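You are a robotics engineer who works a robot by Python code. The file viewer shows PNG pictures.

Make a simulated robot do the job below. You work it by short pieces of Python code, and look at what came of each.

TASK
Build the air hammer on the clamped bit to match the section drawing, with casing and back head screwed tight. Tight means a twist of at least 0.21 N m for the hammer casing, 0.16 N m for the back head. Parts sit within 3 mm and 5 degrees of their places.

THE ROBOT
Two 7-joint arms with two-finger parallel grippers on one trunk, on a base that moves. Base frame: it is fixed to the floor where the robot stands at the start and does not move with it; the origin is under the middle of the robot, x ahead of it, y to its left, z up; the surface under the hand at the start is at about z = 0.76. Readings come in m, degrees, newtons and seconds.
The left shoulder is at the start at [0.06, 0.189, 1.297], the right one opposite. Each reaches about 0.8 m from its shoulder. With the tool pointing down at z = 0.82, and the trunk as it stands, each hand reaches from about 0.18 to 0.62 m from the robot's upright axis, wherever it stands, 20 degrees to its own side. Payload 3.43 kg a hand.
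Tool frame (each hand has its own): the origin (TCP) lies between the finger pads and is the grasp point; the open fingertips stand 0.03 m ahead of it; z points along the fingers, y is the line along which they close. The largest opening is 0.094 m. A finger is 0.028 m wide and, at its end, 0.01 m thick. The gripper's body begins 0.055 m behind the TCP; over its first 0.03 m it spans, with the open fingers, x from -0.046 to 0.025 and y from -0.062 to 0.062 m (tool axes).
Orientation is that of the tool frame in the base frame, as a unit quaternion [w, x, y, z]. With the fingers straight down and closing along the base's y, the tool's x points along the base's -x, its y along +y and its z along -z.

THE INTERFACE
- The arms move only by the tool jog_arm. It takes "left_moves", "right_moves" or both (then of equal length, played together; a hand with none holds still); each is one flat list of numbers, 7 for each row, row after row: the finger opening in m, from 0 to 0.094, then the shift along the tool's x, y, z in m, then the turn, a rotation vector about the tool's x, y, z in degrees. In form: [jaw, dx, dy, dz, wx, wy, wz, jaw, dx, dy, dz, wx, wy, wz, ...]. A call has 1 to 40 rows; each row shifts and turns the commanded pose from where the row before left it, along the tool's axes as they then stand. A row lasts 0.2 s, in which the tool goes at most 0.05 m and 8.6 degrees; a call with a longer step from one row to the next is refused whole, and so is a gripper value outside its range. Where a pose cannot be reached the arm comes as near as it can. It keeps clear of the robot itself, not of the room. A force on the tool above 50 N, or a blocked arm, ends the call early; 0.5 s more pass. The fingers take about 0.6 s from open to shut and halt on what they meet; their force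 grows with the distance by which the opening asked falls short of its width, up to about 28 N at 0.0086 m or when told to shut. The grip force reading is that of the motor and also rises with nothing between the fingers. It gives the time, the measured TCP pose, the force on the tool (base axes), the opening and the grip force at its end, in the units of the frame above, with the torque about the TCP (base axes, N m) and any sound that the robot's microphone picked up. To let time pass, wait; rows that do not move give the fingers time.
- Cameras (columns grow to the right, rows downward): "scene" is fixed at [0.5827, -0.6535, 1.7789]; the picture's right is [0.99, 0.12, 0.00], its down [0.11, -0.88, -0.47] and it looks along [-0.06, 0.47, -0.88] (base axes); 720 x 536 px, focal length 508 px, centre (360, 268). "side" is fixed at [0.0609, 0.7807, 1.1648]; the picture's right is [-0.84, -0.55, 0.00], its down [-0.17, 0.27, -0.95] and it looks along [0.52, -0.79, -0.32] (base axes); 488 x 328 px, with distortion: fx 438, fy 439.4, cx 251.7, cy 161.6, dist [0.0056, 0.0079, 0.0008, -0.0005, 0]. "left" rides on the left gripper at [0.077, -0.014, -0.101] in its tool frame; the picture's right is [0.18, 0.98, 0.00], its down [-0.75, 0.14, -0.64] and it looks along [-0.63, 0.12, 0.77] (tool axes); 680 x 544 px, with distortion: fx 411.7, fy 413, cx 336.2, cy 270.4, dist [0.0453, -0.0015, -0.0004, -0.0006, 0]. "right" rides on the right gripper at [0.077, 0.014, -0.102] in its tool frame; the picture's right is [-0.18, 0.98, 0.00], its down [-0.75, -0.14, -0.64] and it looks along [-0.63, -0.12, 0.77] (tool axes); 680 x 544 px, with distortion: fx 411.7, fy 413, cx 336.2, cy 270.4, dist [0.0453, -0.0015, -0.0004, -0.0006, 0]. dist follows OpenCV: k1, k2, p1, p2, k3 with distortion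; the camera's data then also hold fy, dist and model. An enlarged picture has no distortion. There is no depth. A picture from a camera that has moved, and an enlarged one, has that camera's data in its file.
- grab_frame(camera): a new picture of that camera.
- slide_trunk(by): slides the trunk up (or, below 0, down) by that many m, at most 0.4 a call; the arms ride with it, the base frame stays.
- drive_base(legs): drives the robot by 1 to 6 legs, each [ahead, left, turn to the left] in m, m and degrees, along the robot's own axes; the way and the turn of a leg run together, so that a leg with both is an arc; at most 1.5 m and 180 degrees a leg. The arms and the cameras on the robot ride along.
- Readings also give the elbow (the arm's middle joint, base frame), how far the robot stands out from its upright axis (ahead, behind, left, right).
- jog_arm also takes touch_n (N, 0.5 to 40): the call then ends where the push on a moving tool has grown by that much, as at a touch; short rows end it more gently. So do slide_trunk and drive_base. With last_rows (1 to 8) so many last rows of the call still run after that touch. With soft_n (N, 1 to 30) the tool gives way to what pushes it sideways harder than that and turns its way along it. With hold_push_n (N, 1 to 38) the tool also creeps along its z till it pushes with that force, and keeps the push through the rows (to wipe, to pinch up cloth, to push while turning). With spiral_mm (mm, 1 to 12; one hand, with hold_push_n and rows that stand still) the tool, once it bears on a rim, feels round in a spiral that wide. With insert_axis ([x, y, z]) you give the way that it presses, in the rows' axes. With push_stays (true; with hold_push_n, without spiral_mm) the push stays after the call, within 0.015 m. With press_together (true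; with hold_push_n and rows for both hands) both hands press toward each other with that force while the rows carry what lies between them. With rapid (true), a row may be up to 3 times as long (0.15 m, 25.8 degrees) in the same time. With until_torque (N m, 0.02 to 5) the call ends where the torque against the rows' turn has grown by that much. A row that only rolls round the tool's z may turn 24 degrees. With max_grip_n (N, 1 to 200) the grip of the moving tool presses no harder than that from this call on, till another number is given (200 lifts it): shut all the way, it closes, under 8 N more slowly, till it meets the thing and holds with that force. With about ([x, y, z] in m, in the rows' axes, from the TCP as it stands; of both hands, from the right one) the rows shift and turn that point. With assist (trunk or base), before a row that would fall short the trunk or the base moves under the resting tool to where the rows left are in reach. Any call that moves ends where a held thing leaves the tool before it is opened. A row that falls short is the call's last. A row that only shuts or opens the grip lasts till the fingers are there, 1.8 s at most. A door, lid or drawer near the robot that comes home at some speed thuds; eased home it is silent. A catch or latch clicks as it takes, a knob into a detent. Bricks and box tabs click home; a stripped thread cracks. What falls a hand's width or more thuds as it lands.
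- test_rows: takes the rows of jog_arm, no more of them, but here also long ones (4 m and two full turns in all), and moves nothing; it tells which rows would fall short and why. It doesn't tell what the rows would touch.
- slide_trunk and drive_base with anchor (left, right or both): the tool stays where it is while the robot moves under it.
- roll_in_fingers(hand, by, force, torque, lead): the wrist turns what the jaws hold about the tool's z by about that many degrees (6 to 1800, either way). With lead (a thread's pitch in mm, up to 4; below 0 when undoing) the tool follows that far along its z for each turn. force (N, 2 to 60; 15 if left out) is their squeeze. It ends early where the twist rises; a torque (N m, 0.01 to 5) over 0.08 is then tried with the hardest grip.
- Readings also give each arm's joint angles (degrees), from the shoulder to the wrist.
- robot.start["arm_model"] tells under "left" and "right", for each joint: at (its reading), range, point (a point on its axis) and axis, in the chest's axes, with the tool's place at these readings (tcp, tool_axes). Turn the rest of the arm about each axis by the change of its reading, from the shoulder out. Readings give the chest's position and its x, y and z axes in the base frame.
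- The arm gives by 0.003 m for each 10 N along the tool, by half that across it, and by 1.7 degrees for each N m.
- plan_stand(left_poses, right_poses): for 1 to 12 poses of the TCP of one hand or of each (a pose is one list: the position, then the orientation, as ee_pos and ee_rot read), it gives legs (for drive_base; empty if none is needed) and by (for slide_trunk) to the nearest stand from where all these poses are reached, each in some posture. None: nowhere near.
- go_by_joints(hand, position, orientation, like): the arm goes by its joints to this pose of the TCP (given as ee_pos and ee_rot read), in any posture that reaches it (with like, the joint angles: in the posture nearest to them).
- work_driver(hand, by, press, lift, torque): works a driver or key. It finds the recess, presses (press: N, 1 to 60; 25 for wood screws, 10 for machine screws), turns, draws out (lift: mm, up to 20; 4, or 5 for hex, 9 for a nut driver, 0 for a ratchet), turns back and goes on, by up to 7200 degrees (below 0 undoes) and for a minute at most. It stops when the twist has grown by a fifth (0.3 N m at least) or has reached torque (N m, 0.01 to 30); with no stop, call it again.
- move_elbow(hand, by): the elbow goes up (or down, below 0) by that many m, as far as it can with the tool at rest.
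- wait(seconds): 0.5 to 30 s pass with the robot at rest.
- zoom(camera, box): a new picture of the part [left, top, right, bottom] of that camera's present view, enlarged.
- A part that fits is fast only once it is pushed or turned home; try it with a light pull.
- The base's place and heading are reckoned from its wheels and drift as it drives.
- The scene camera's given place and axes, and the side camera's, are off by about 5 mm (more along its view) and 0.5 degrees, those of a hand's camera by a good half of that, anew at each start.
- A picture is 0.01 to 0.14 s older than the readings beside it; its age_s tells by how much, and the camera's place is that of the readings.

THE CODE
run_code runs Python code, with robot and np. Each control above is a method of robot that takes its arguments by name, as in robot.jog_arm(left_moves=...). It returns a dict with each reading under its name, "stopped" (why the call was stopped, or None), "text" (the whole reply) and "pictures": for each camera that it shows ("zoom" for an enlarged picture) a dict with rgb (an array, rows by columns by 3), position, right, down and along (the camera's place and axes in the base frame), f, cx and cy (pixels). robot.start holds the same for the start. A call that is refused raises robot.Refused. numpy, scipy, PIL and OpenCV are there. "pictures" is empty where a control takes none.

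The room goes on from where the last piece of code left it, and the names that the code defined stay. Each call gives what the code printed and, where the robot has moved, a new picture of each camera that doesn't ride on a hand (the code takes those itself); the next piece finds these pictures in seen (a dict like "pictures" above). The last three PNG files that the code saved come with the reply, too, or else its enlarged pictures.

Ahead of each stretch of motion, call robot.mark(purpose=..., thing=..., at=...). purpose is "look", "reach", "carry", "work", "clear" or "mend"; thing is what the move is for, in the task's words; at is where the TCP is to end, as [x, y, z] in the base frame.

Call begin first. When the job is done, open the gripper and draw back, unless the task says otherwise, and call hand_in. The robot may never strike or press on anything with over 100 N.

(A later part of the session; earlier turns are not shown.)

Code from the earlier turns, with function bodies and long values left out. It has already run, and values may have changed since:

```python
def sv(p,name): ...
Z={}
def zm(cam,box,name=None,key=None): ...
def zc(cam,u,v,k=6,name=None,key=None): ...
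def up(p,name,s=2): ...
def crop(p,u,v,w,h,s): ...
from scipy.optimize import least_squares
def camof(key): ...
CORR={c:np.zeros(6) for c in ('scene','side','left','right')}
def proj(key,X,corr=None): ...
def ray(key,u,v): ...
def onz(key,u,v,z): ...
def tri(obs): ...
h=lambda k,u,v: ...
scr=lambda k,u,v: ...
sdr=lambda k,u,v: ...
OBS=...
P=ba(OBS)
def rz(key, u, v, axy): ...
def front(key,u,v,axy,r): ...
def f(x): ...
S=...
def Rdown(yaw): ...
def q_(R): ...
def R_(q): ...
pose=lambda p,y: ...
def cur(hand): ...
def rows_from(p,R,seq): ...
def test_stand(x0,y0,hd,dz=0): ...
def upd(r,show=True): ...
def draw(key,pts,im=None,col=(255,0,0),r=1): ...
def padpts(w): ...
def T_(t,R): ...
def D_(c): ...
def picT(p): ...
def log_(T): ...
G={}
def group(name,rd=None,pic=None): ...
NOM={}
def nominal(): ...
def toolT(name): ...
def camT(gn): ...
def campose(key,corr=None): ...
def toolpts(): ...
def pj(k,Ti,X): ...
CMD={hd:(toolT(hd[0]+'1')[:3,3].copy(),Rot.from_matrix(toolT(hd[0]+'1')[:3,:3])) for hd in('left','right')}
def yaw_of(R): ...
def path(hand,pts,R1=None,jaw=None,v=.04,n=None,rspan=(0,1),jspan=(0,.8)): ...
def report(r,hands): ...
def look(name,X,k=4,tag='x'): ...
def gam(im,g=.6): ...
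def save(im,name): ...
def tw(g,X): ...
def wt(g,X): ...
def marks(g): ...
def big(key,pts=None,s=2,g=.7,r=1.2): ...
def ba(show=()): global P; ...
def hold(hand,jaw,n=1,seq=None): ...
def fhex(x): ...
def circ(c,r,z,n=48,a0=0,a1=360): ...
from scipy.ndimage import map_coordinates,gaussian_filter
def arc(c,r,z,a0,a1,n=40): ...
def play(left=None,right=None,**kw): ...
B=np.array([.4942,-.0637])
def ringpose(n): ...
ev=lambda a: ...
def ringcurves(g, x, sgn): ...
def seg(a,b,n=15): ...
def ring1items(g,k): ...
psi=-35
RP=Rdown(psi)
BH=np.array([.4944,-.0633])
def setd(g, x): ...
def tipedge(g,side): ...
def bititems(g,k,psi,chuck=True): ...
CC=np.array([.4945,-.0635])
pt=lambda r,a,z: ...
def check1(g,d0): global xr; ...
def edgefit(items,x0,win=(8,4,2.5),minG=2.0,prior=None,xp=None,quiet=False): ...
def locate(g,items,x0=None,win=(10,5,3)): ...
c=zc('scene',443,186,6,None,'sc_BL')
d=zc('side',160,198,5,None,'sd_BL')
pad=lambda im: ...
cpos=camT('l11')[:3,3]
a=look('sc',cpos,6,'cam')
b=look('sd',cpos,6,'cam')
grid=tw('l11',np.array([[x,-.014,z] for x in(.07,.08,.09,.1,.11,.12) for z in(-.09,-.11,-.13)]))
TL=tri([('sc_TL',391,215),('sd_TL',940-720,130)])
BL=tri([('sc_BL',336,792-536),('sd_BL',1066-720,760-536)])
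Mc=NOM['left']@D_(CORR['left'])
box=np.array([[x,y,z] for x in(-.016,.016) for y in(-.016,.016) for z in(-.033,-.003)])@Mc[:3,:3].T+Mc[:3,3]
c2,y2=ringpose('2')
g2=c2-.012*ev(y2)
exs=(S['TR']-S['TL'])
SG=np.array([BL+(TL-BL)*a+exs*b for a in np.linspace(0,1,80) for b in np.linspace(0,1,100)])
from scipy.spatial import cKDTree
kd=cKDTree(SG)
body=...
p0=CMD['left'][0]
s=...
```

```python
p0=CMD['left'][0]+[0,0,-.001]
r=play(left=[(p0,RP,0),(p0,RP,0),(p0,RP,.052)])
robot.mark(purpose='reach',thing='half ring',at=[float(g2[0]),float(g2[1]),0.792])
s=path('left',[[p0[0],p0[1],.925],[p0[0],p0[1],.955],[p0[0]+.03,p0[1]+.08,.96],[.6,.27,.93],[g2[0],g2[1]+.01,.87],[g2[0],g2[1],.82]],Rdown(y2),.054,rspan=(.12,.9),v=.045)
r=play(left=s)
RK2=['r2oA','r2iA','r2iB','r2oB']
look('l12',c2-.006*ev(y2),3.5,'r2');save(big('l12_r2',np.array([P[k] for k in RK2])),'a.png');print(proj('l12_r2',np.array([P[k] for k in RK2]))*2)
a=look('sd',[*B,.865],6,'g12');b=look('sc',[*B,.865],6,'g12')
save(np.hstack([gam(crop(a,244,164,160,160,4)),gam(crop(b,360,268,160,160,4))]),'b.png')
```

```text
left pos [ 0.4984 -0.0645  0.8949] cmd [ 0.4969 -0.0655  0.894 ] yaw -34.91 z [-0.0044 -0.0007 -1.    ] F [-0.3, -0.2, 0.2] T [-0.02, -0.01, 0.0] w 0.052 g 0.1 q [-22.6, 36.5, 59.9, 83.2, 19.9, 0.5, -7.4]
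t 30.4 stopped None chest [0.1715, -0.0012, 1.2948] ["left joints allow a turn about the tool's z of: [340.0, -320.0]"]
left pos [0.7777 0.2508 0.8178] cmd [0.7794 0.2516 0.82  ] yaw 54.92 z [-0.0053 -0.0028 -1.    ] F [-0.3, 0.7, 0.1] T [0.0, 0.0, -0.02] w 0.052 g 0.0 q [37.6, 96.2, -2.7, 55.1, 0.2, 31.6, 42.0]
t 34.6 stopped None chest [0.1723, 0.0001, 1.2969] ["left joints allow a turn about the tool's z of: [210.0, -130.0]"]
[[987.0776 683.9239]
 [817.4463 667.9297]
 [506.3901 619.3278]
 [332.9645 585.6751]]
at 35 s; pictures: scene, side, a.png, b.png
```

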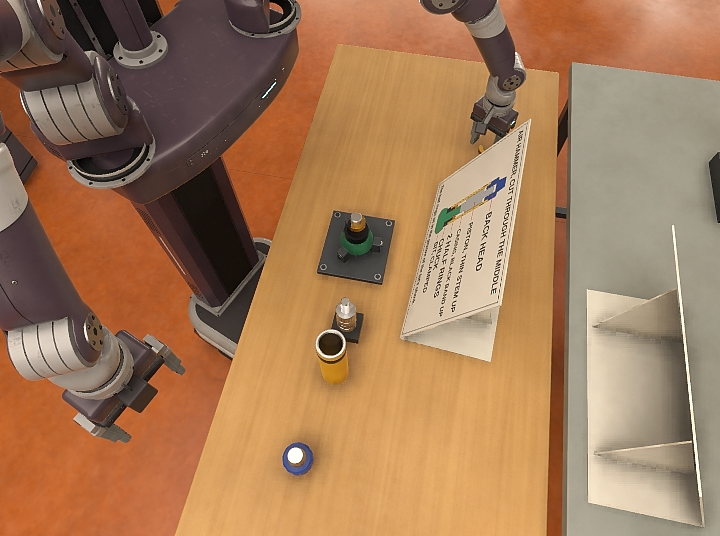

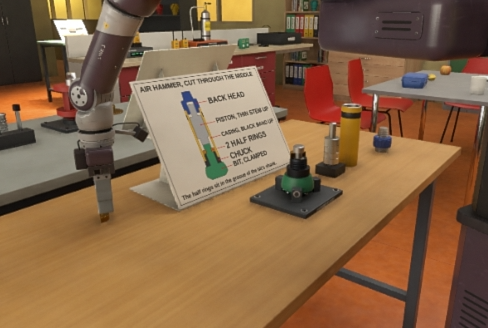

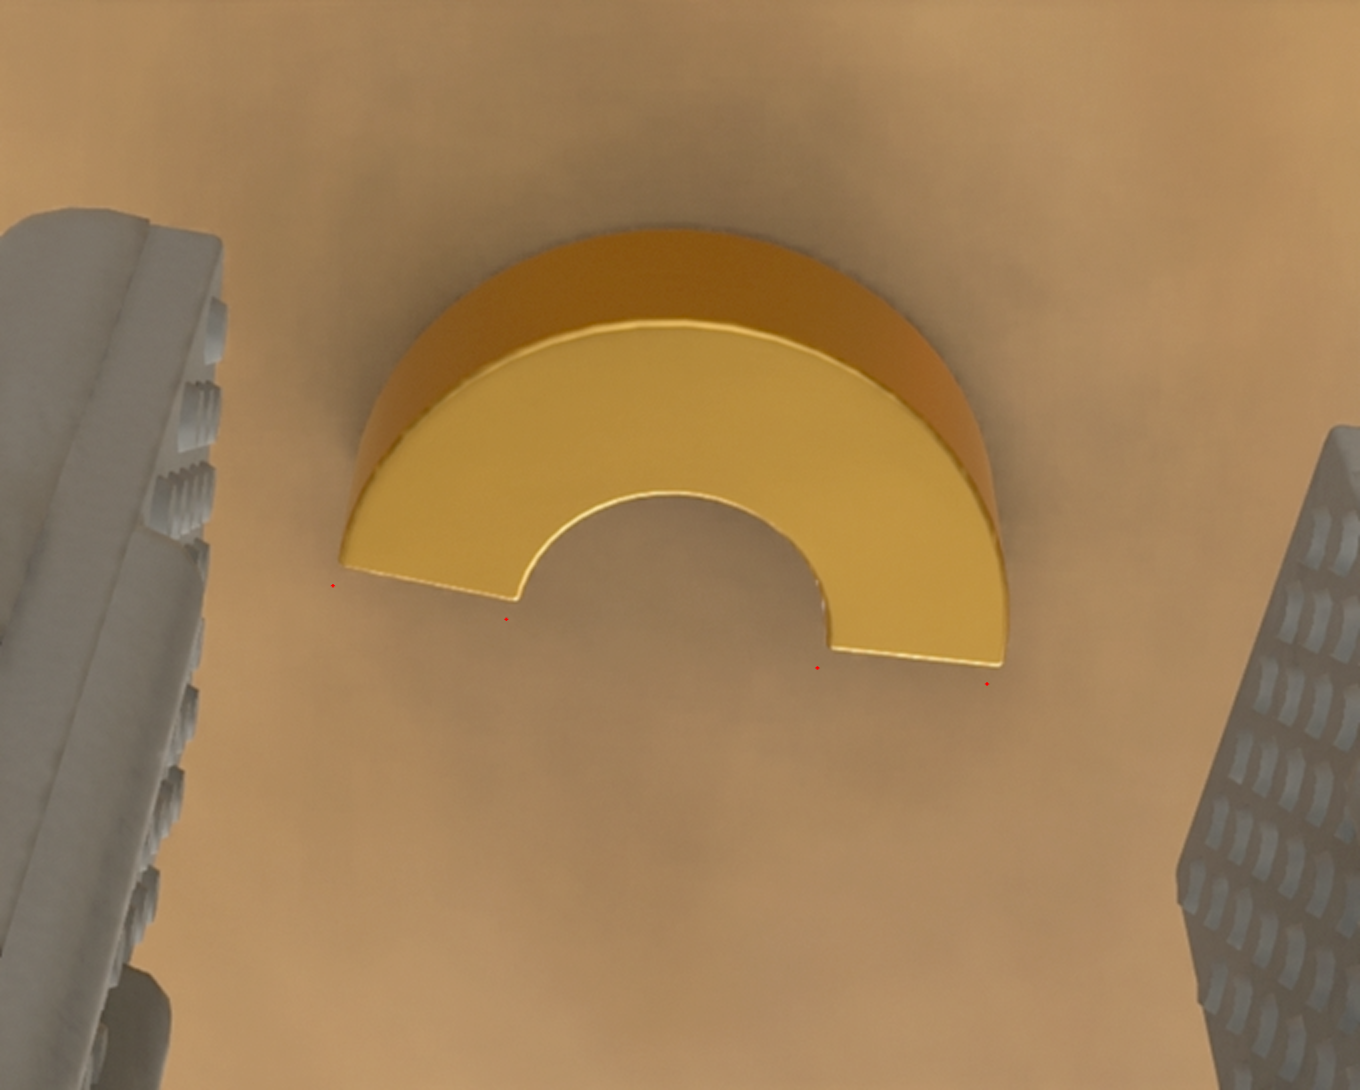

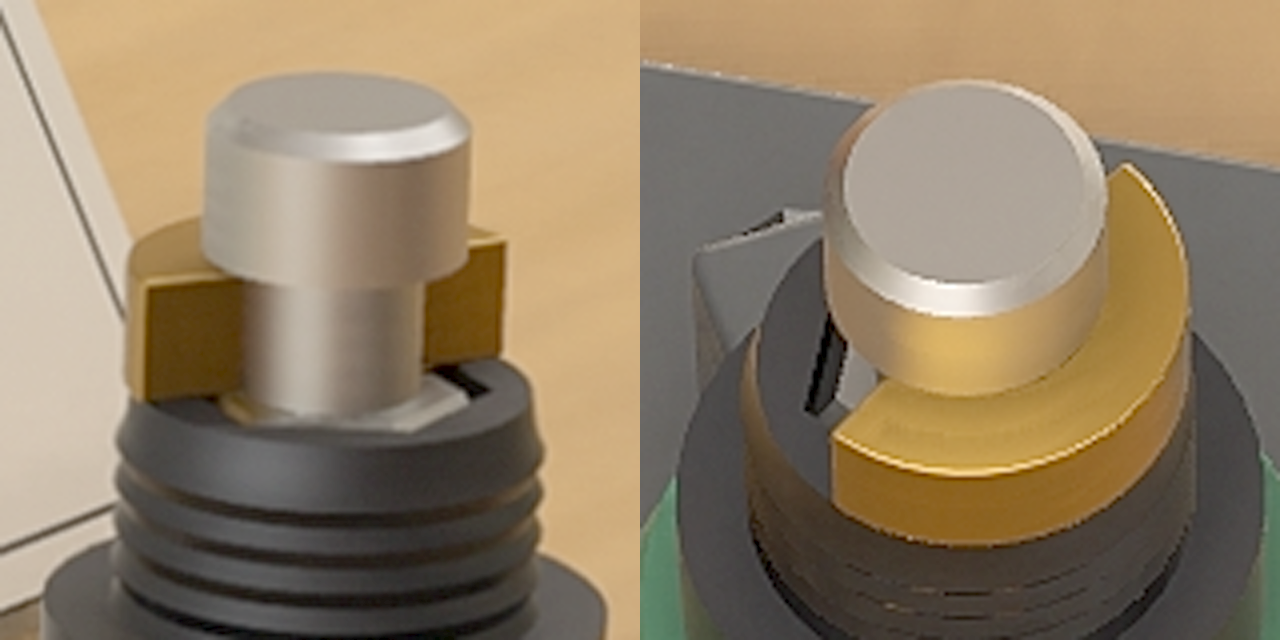

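```python
for k,(u,v) in zip(RK2,[(1003,666),(831,650),(517,601),(341,566)]): OBS[k].append(('l12_r2',u/2,v/2))
ba(['bit','r2oA','r2oB'])
c2,y2=ringpose('2');print(c2,y2,toolT('l12')[:3,3],G['l12']['T'][:3,3]);print(wt('l12',np.array([P[k] for k in RK2])))
def ring2items(g,k):
    T=lambda x,X:ringcurves(g,x,1)[0](X)
    return [(k,lambda x:T(x,arc([0,0],.0194,0,-65,65))),(k,lambda x:T(x,arc([0,0],.0194,.0118,-60,60))),(k,lambda x:T(x,arc([0,0],.0091,0,-75,75))),
            (k,lambda x:T(x,seg(pt(.010,87,0),pt(.018,87,0)))),(k,lambda x:T(x,seg(pt(.010,-87,0),pt(.017,-87,0))))]
x2=edgefit(ring2items('l12','l12_r2'),np.r_[wt('l12',c2)[0]-[.001,0,0],0,0],win=(6,4,3),prior=np.array([.01,.01,.001,.1,.002]))
a=onz('sc_g12',280+(833-640)/4,188+433/4,.8723);b=onz('sc_g12',280+(1127-640)/4,188+164/4,.8723);t=onz('sc_g12',280+(967-640)/4,188+184/4,.8877)
print('ring1 corners',RP.inv().apply(a-t)*1e3,RP.inv().apply(b-t)*1e3,t)
```

```text
chi2 58.0 dof 149 max 2.1
scene [-2.1793  2.5335 -1.449 ] [ 0.0506 -0.3839 -0.016 ] sd [1.8338 1.594  1.3007]
side [-3.1772 -1.1359  1.8426] [ 0.001  -0.1148 -0.0116] sd [1.0784 1.3584 1.1699]
left [0.0056 0.5902 5.228 ] [-0.1096 -0.0614  0.3407] sd [0.1171 0.3481 0.5211]
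right [-0.0592  0.3718  3.8742] [-0.0263  0.1    -0.1484] sd [0.1278 0.3549 0.5253]
EP [0.0003 0.0004 0.0034] GEO [ 0.0139  0.048   0.0298  0.0244 -0.0646  0.0396  0.0217]
bit [ 0.4939 -0.064   0.8877] [0.4339 0.4251 0.6981] [[-0.5, 0.3], [0.8, 0.0], [0.3, 0.6]]
r2oA [0.7699 0.2718 0.7719] [0.3695 0.3961 0.7357] [[-1.0, 0.2], [0.2, 0.0], [0.1, 0.6], [0.1, -0.6], [-0.5, 0.0]]
r2oB [0.8014 0.2498 0.7719] [0.4398 0.3981 0.8013] [[-0.0, 0.2], [-0.0, 0.4], [-0.6, 0.2], [0.4, 0.2]]
[0.7856 0.2608 0.7719] 55.15993321991061 [0.7778 0.2517 0.8179] [0.7774 0.2515 0.8178]
[[-0.0121  0.0179  0.0459]
 [-0.0127  0.0079  0.0459]
 [-0.0126 -0.0104  0.0457]
 [-0.0122 -0.0205  0.0458]]
fit [-0.0138 -0.0012  0.0467 -0.0046 -0.0002] n 150 inl 133 med 0.49
ring1 corners [ -1.8963 -19.8052  15.4   ] [-2.021  18.6252 15.4   ] [ 0.4941 -0.0636  0.8877]
at 35 s; pictures: none, as the robot has not moved
```

```python
p0,R2=CMD['left']
r=play(left=path('left',[p0+R2.apply([-.001,-.001,.0252])],jaw=.047,v=.015))
look('l13',c2-.006*ev(y2),3,'r2')
x2=edgefit(ring2items('l13','l13_r2'),np.r_[wt('l13',c2)[0]-[.001,0,0],0,0],win=(12,6,3),prior=np.array([.01,.01,.0001,.1,.002]))
save(big('l13_r2',np.vstack([f(x2) for _,f in ring2items('l13','l13_r2')]+[tw('l13',marks('l13'))])),'a.png')
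look('sd',c2,6,'g13');save(big('sd_g13',tw('l13',marks('l13')),3),'b.png');print(toolT('l13')[:3,3])
```

```text
left pos [0.7798 0.252  0.7921] cmd [0.7808 0.2518 0.7948] yaw 54.92 z [ 0.0009 -0.0018 -1.    ] F [0.8, -0.3, 0.6] T [0.0, 0.0, -0.02] w 0.0457 g 0.0 q [37.6, 102.6, -4.0, 47.9, 0.2, 33.4, 42.0]
t 35.9 stopped None chest [0.1723, 0.0001, 1.2969] ["left joints allow a turn about the tool's z of: [210.0, -130.0]"]
fit [-0.0121 -0.0006  0.0202  0.0162 -0.0022] n 141 inl 116 med 0.33
[0.7787 0.2517 0.7921]
at 36 s; pictures: scene, side, a.png, b.png
```

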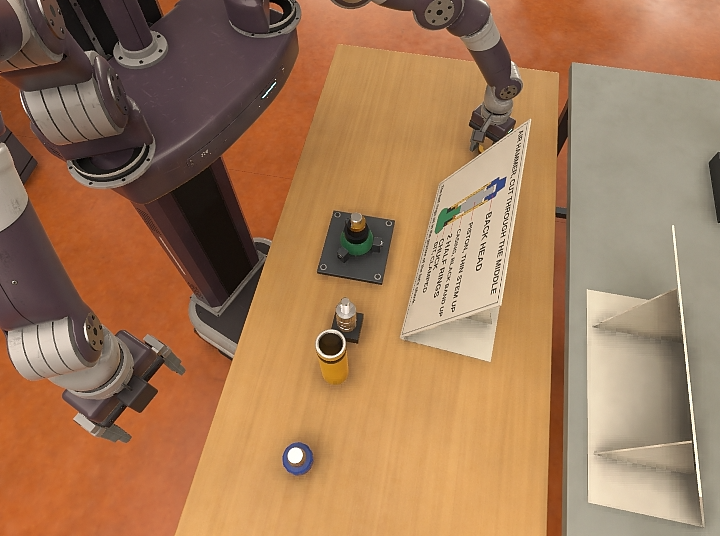

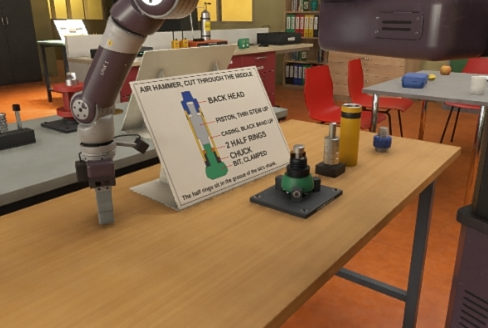

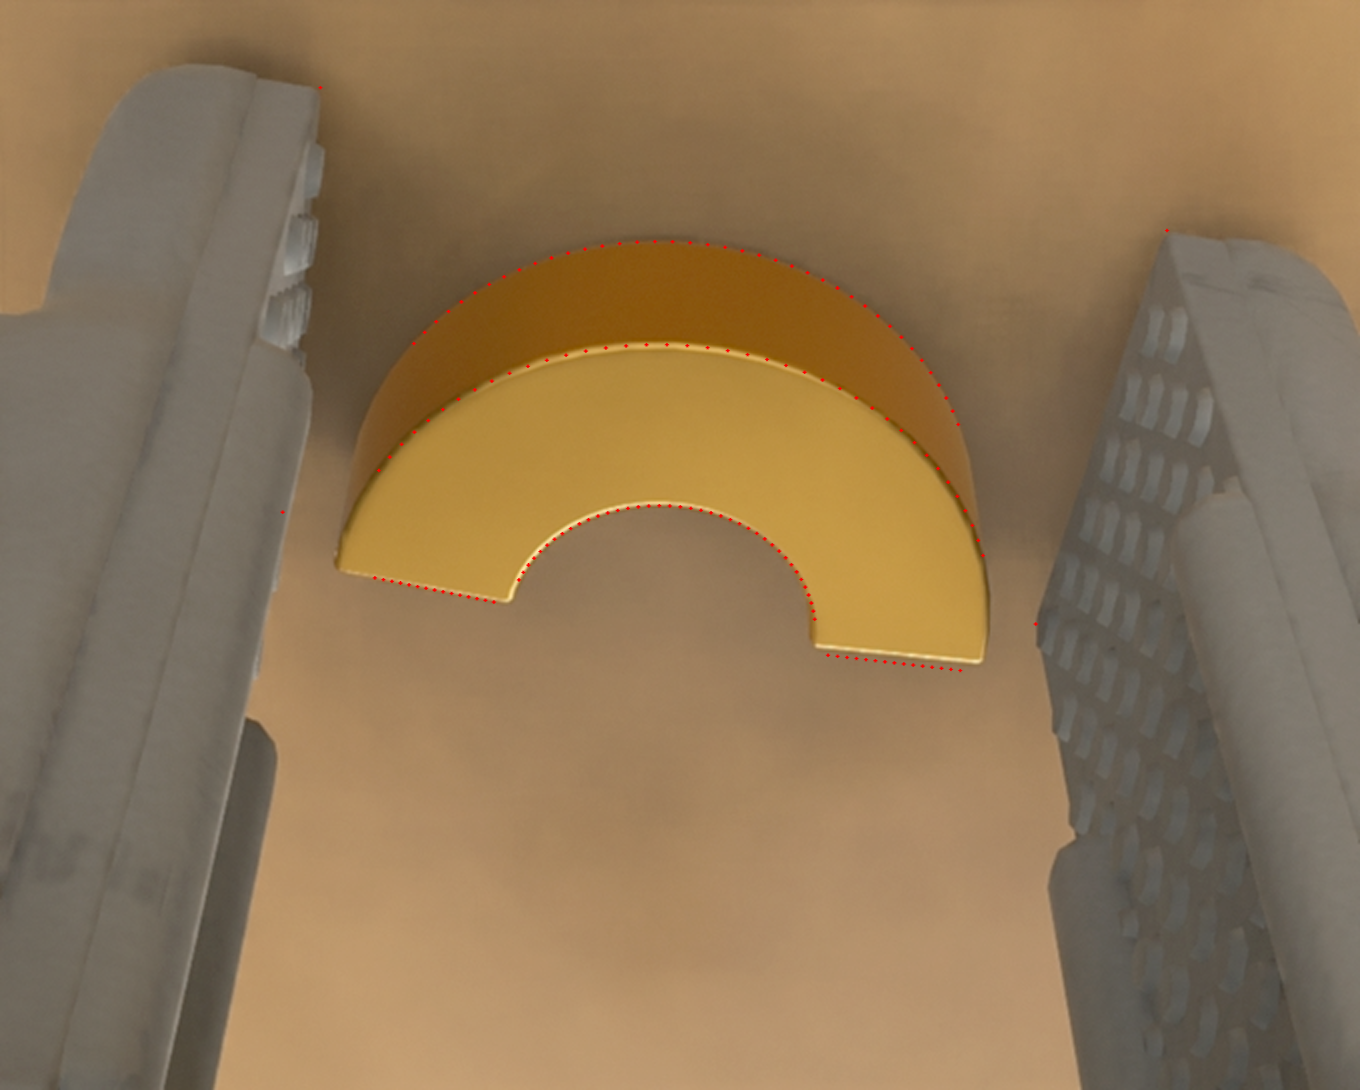

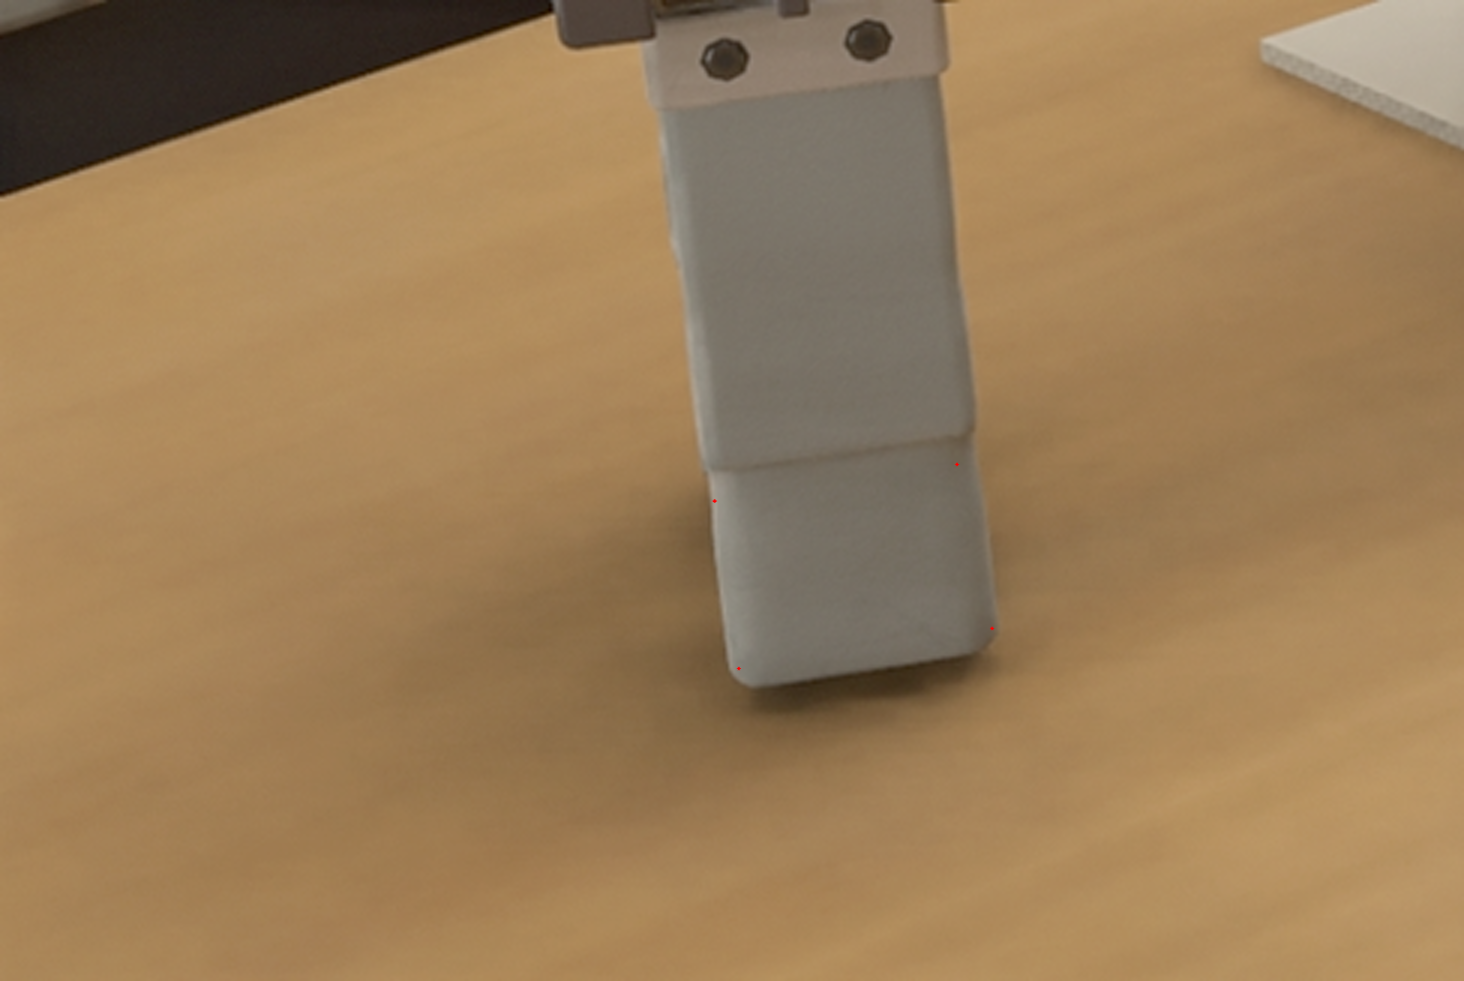

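```python
r=play(left=hold('left',0))
look('l14',c2-.006*ev(y2),3,'r2')
x2=edgefit(ring2items('l14','l14_r2'),np.r_[x2[0],0,.0205,0,0],win=(8,5,3),prior=np.array([.01,.01,.0001,.1,.002]))
save(big('l14_r2',np.vstack([f(x2) for _,f in ring2items('l14','l14_r2')]+[tw('l14',marks('l14'))])),'a.png');print(toolT('l14')[:3,3])
```

```text
left pos [0.7796 0.2514 0.7951] cmd [0.7808 0.2518 0.7948] yaw 54.77 z [-0.0027  0.0009 -1.    ] F [0.4, -0.1, -0.4] T [0.02, -0.02, 0.0] w 0.038 g 13.7 q [37.5, 102.4, -4.0, 48.2, 0.1, 33.4, 42.3]
t 36.7 stopped None chest [0.1723, 0.0001, 1.2969] ["left joints allow a turn about the tool's z of: [210.0, -130.0]"]
fit [-0.0118 -0.0002  0.0206  0.0166 -0.0031] n 133 inl 113 med 0.49
[0.7796 0.251  0.7946]
at 37 s; pictures: scene, side, a.png
```

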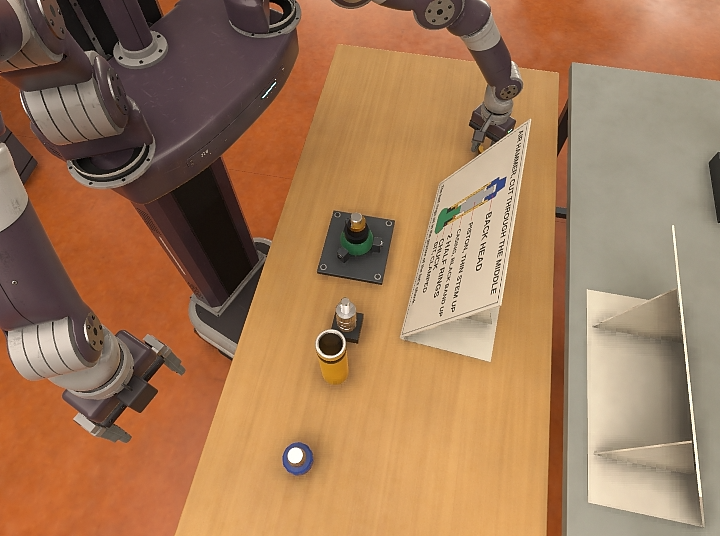

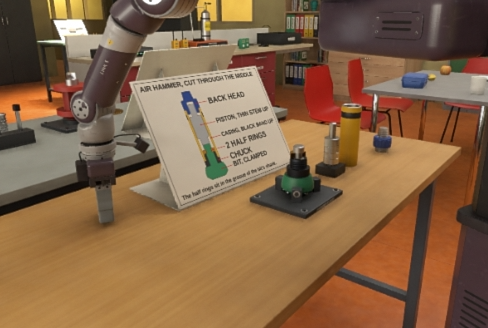

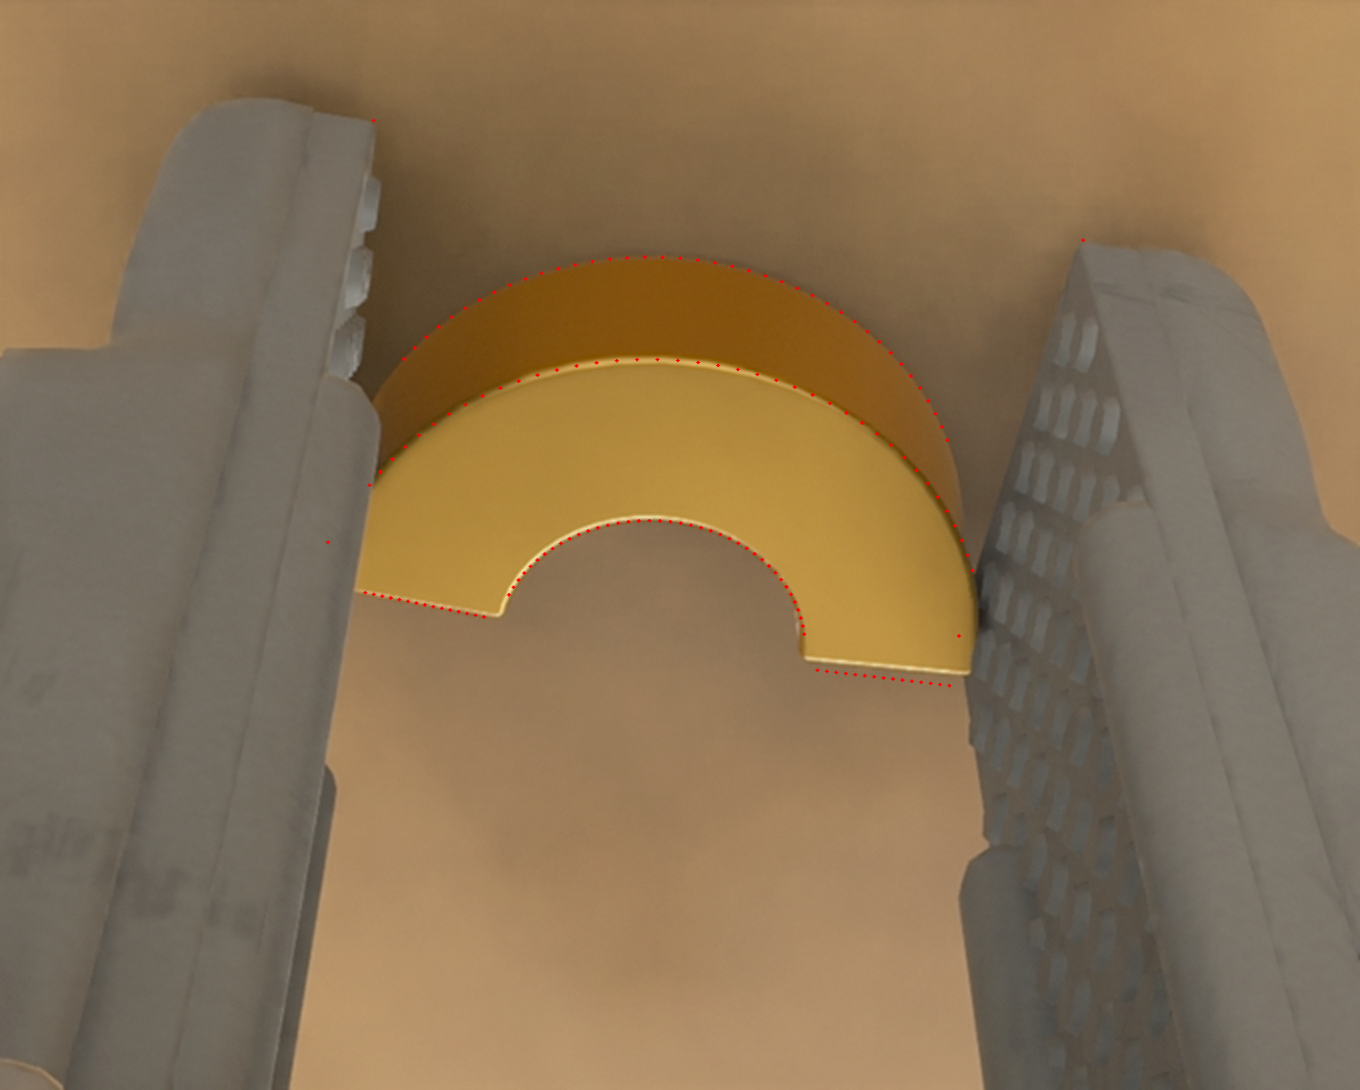

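```python
tp=np.r_[BH,0]-RP.apply([-.0123,0,0]);pre=tp-.014*ev(psi)
robot.mark(purpose='carry',thing='half ring',at=[float(tp[0]),float(tp[1]),0.8945])
p0=CMD['left'][0]
s=path('left',[[p0[0],p0[1]+.003,.86],[.6,.27,.93],[pre[0]-.02,pre[1]+.05,.95],[pre[0]-.003,pre[1]+.002,.925],[pre[0],pre[1],.8957]],RP,rspan=(.1,.88),v=.045)
print([round(kd.query(p+R.apply(body))[0].min(),3) for p,R,j in s][:5]);print(np.array([RP.inv().apply(p-np.r_[tp[:2],.895]) for p,R,j in s[-6:]]))
r=play(left=s)
def check2(g,d0,win=(14,8,5,3)):
    global x2
    look(g,np.r_[B,.866]-.006*ev(psi),2.6,'r2');k=g+'_r2';ks='sd_'+g;look('sd',[*B,.87],6,g)
    x2=edgefit([ring2items(g,k)[i] for i in(0,1)],x2,win=(8,5,3),prior=np.array([.01,.01,.00001,.0001,.002]))
    a=psi+180;it=[(k,lambda:arc(BH,.0104,.8877,a-100,a+100)),(k,lambda:arc(BH,.0125,.8860,a-130,a+130))]
    x=locate(g,it,d0,win=win)
    return k,ks,it,x
x2[2]=.0215;x2[0]=-.0123;x2[3]=0
k,ks,it,x=check2('l15',[0,0,0])
Tr=lambda X:ringcurves('l15',x2,1)[0](X)
save(big(k,np.vstack([f() for _,f in it]+[f(x2) for _,f in ring2items('l15',k)])),'a.png')
save(big(ks,np.vstack([tw('l15',marks('l15')),Tr(arc([0,0],.0194,0,-80,40,10)),Tr(arc([0,0],.0194,.0118,-60,40,10))]),3),'b.png')
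```

```text
[np.float64(0.022), np.float64(0.045), np.float64(0.07), np.float64(0.086), np.float64(0.103)]
[[ 0.0683  0.1222 -0.0483]
 [ 0.0616  0.081  -0.0494]
 [ 0.0519  0.0405 -0.0484]
 [ 0.0304  0.0092 -0.0365]
 [ 0.0165  0.0007 -0.0129]
 [ 0.014   0.     -0.0007]]
left pos [ 0.4736 -0.0484  0.8946] cmd [ 0.4729 -0.0482  0.8957] yaw -34.91 z [-0.0019  0.0006 -1.    ] F [-0.4, 0.6, 0.1] T [0.01, 0.04, 0.01] w 0.038 g 13.9 q [-24.0, 55.5, 28.2, 111.4, -0.7, -15.2, 14.6]
t 41.1 stopped None chest [0.1724, -0.0031, 1.2972] ["left joints allow a turn about the tool's z of: [180.0, -150.0]"]
fit [-0.0122 -0.0001  0.0215  0.     -0.0013] n 80 inl 58 med 0.49
fit [-0.0003 -0.      0.0002 -0.0001 -0.0002 -0.    ] n 78 inl 77 med 0.47
at 41 s; pictures: scene, side, a.png, b.png
```

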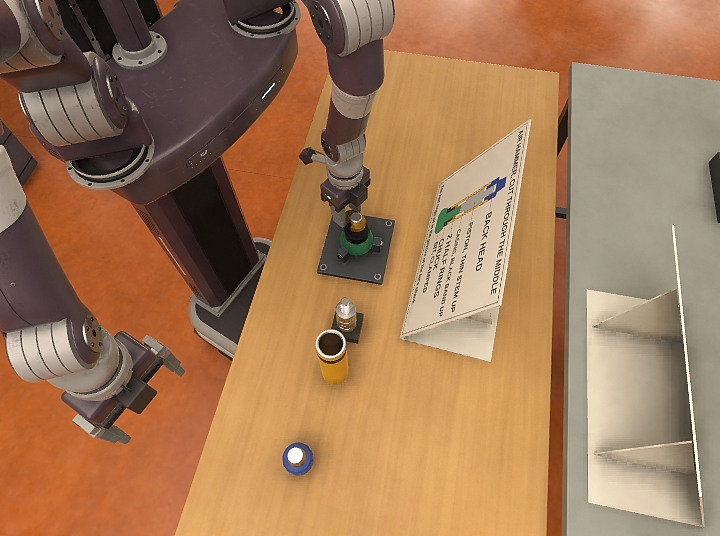

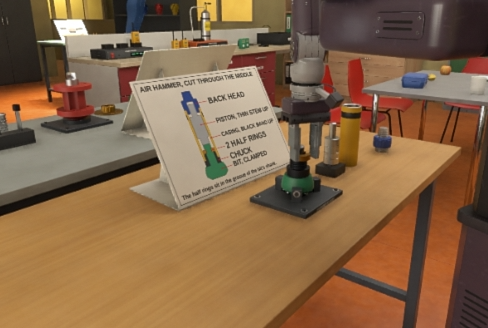

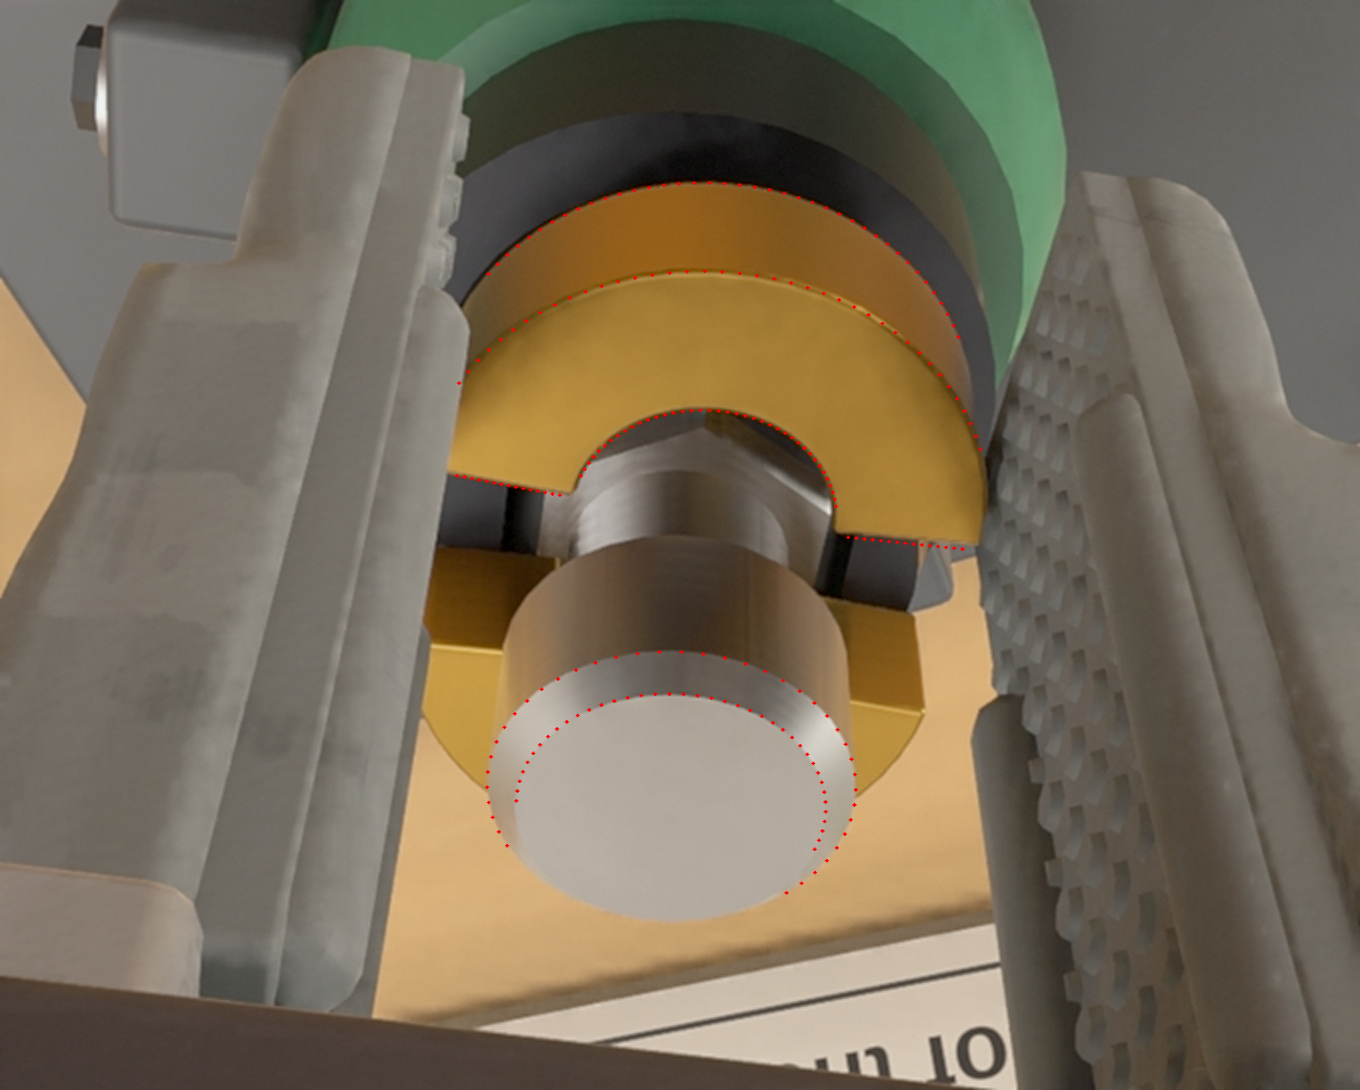

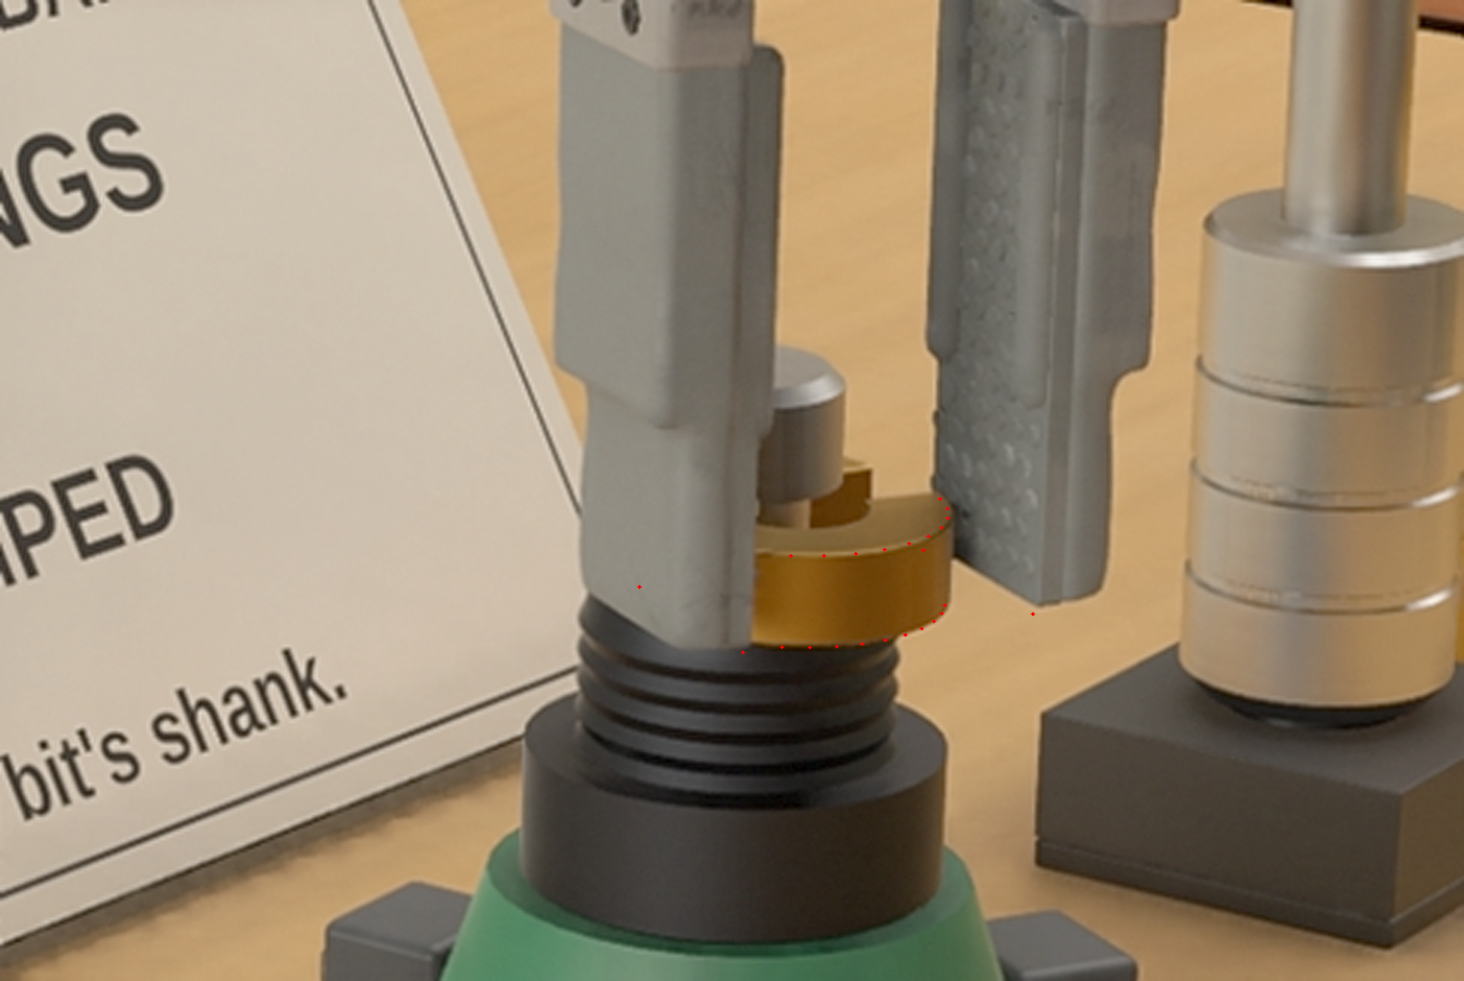

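```python
def rel2(g,k,ks,it,x):
    # hand shift and ring-in-hand together: bit and ring in the hand camera, ring and fingertips in the side camera
    def up_(y): setd(g,np.r_[y[:3],x[3:]]);return np.r_[y[3:6],0,0]
    def tip(side):
        a,b=tipedge(g,side);return tw(g,seg(a+[0,side*.001,-.0003],a+[0,side*.005,-.0003],20))
    items=[(kk,(lambda f:lambda y:(up_(y),f())[1])(f)) for kk,f in it+[(ks,lambda:tip(-1)),(ks,lambda:tip(1))]]
    items+=[(kk,(lambda f:lambda y:f(up_(y)))(f)) for kk,f in ring2items(g,k)[:2]]
    items+=[(ks,lambda y:ringcurves(g,up_(y),1)[0](arc([0,0],.0194,.0118,-35,20)))]
    y=edgefit(items,np.r_[x[:3],x2[:3]],win=(4,3,3),prior=np.full(6,.002));xx=up_(y)
    cr=ringcurves(g,xx,1)[0](np.array([[0,0,.0118]]))[0];rel=RP.inv().apply(np.r_[BH,.8604]-cr);print('tool',toolT(g)[:3,3],'to go (tool axes, mm)',rel*1e3);return rel
rel=rel2('l15',k,ks,it,x)
print(edgefit([('sd_g7',lambda x:arc(BH,.0125,x[0],47,187)),('sd_g7',lambda x:arc(CC,.0189,x[1],47,187))],[.8737,.8604],win=(4,3)))
print(RP.inv().apply(onz(k,924/2,713/2,.8722)-np.r_[BH,.8722])*1e3)
```

```text
fit [-0.0008  0.0002  0.0009 -0.0124 -0.      0.0219] n 239 inl 203 med 0.46
tool [ 0.4726 -0.0484  0.8955] to go (tool axes, mm) [-14.0275   0.3304   1.3654]
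fit [0.8737 0.8603] n 61 inl 50 med 0.48
[0.8737 0.8603]
[-1.4083 19.0619  0.    ]
at 41 s; pictures: none, as the robot has not moved
```

```python
p0=CMD['left'][0]
r=play(left=[(p0+RP.apply([-d,.0002,.0008]),RP,0) for d in(.003,.006,.009,.0115,.0136)],touch_n=4)
k,ks,it,x=check2('l16',[-.0005,0,.0005]);rel=rel2('l16',k,ks,it,x)
save(big(k),'a.png');save(big(ks,None,3),'b.png')
```

```text
left pos [ 0.4829 -0.0569  0.8947] cmd [ 0.4841 -0.0559  0.8949] yaw -34.91 z [-0.0019  0.0006 -1.    ] F [0.4, 0.8, -0.2] T [-0.01, 0.02, 0.03] w 0.038 g 14.4 q [-23.3, 56.0, 27.0, 109.6, -0.8, -12.6, 14.0]
t 42.5 stopped None chest [0.1726, -0.0031, 1.2972] ["left joints allow a turn about the tool's z of: [180.0, -150.0]"]
fit [-0.0122 -0.      0.0215  0.     -0.0008] n 80 inl 61 med 0.28
fit [ 0.0009  0.0004 -0.0003 -0.0001 -0.0002  0.    ] n 80 inl 77 med 0.28
fit [ 0.0004  0.0006  0.0004 -0.0125  0.      0.022 ] n 237 inl 213 med 0.27
tool [ 0.4838 -0.0556  0.8951] to go (tool axes, mm) [-0.7283 -0.2235  0.8233]
at 42 s; pictures: scene, side, a.png, b.png
```

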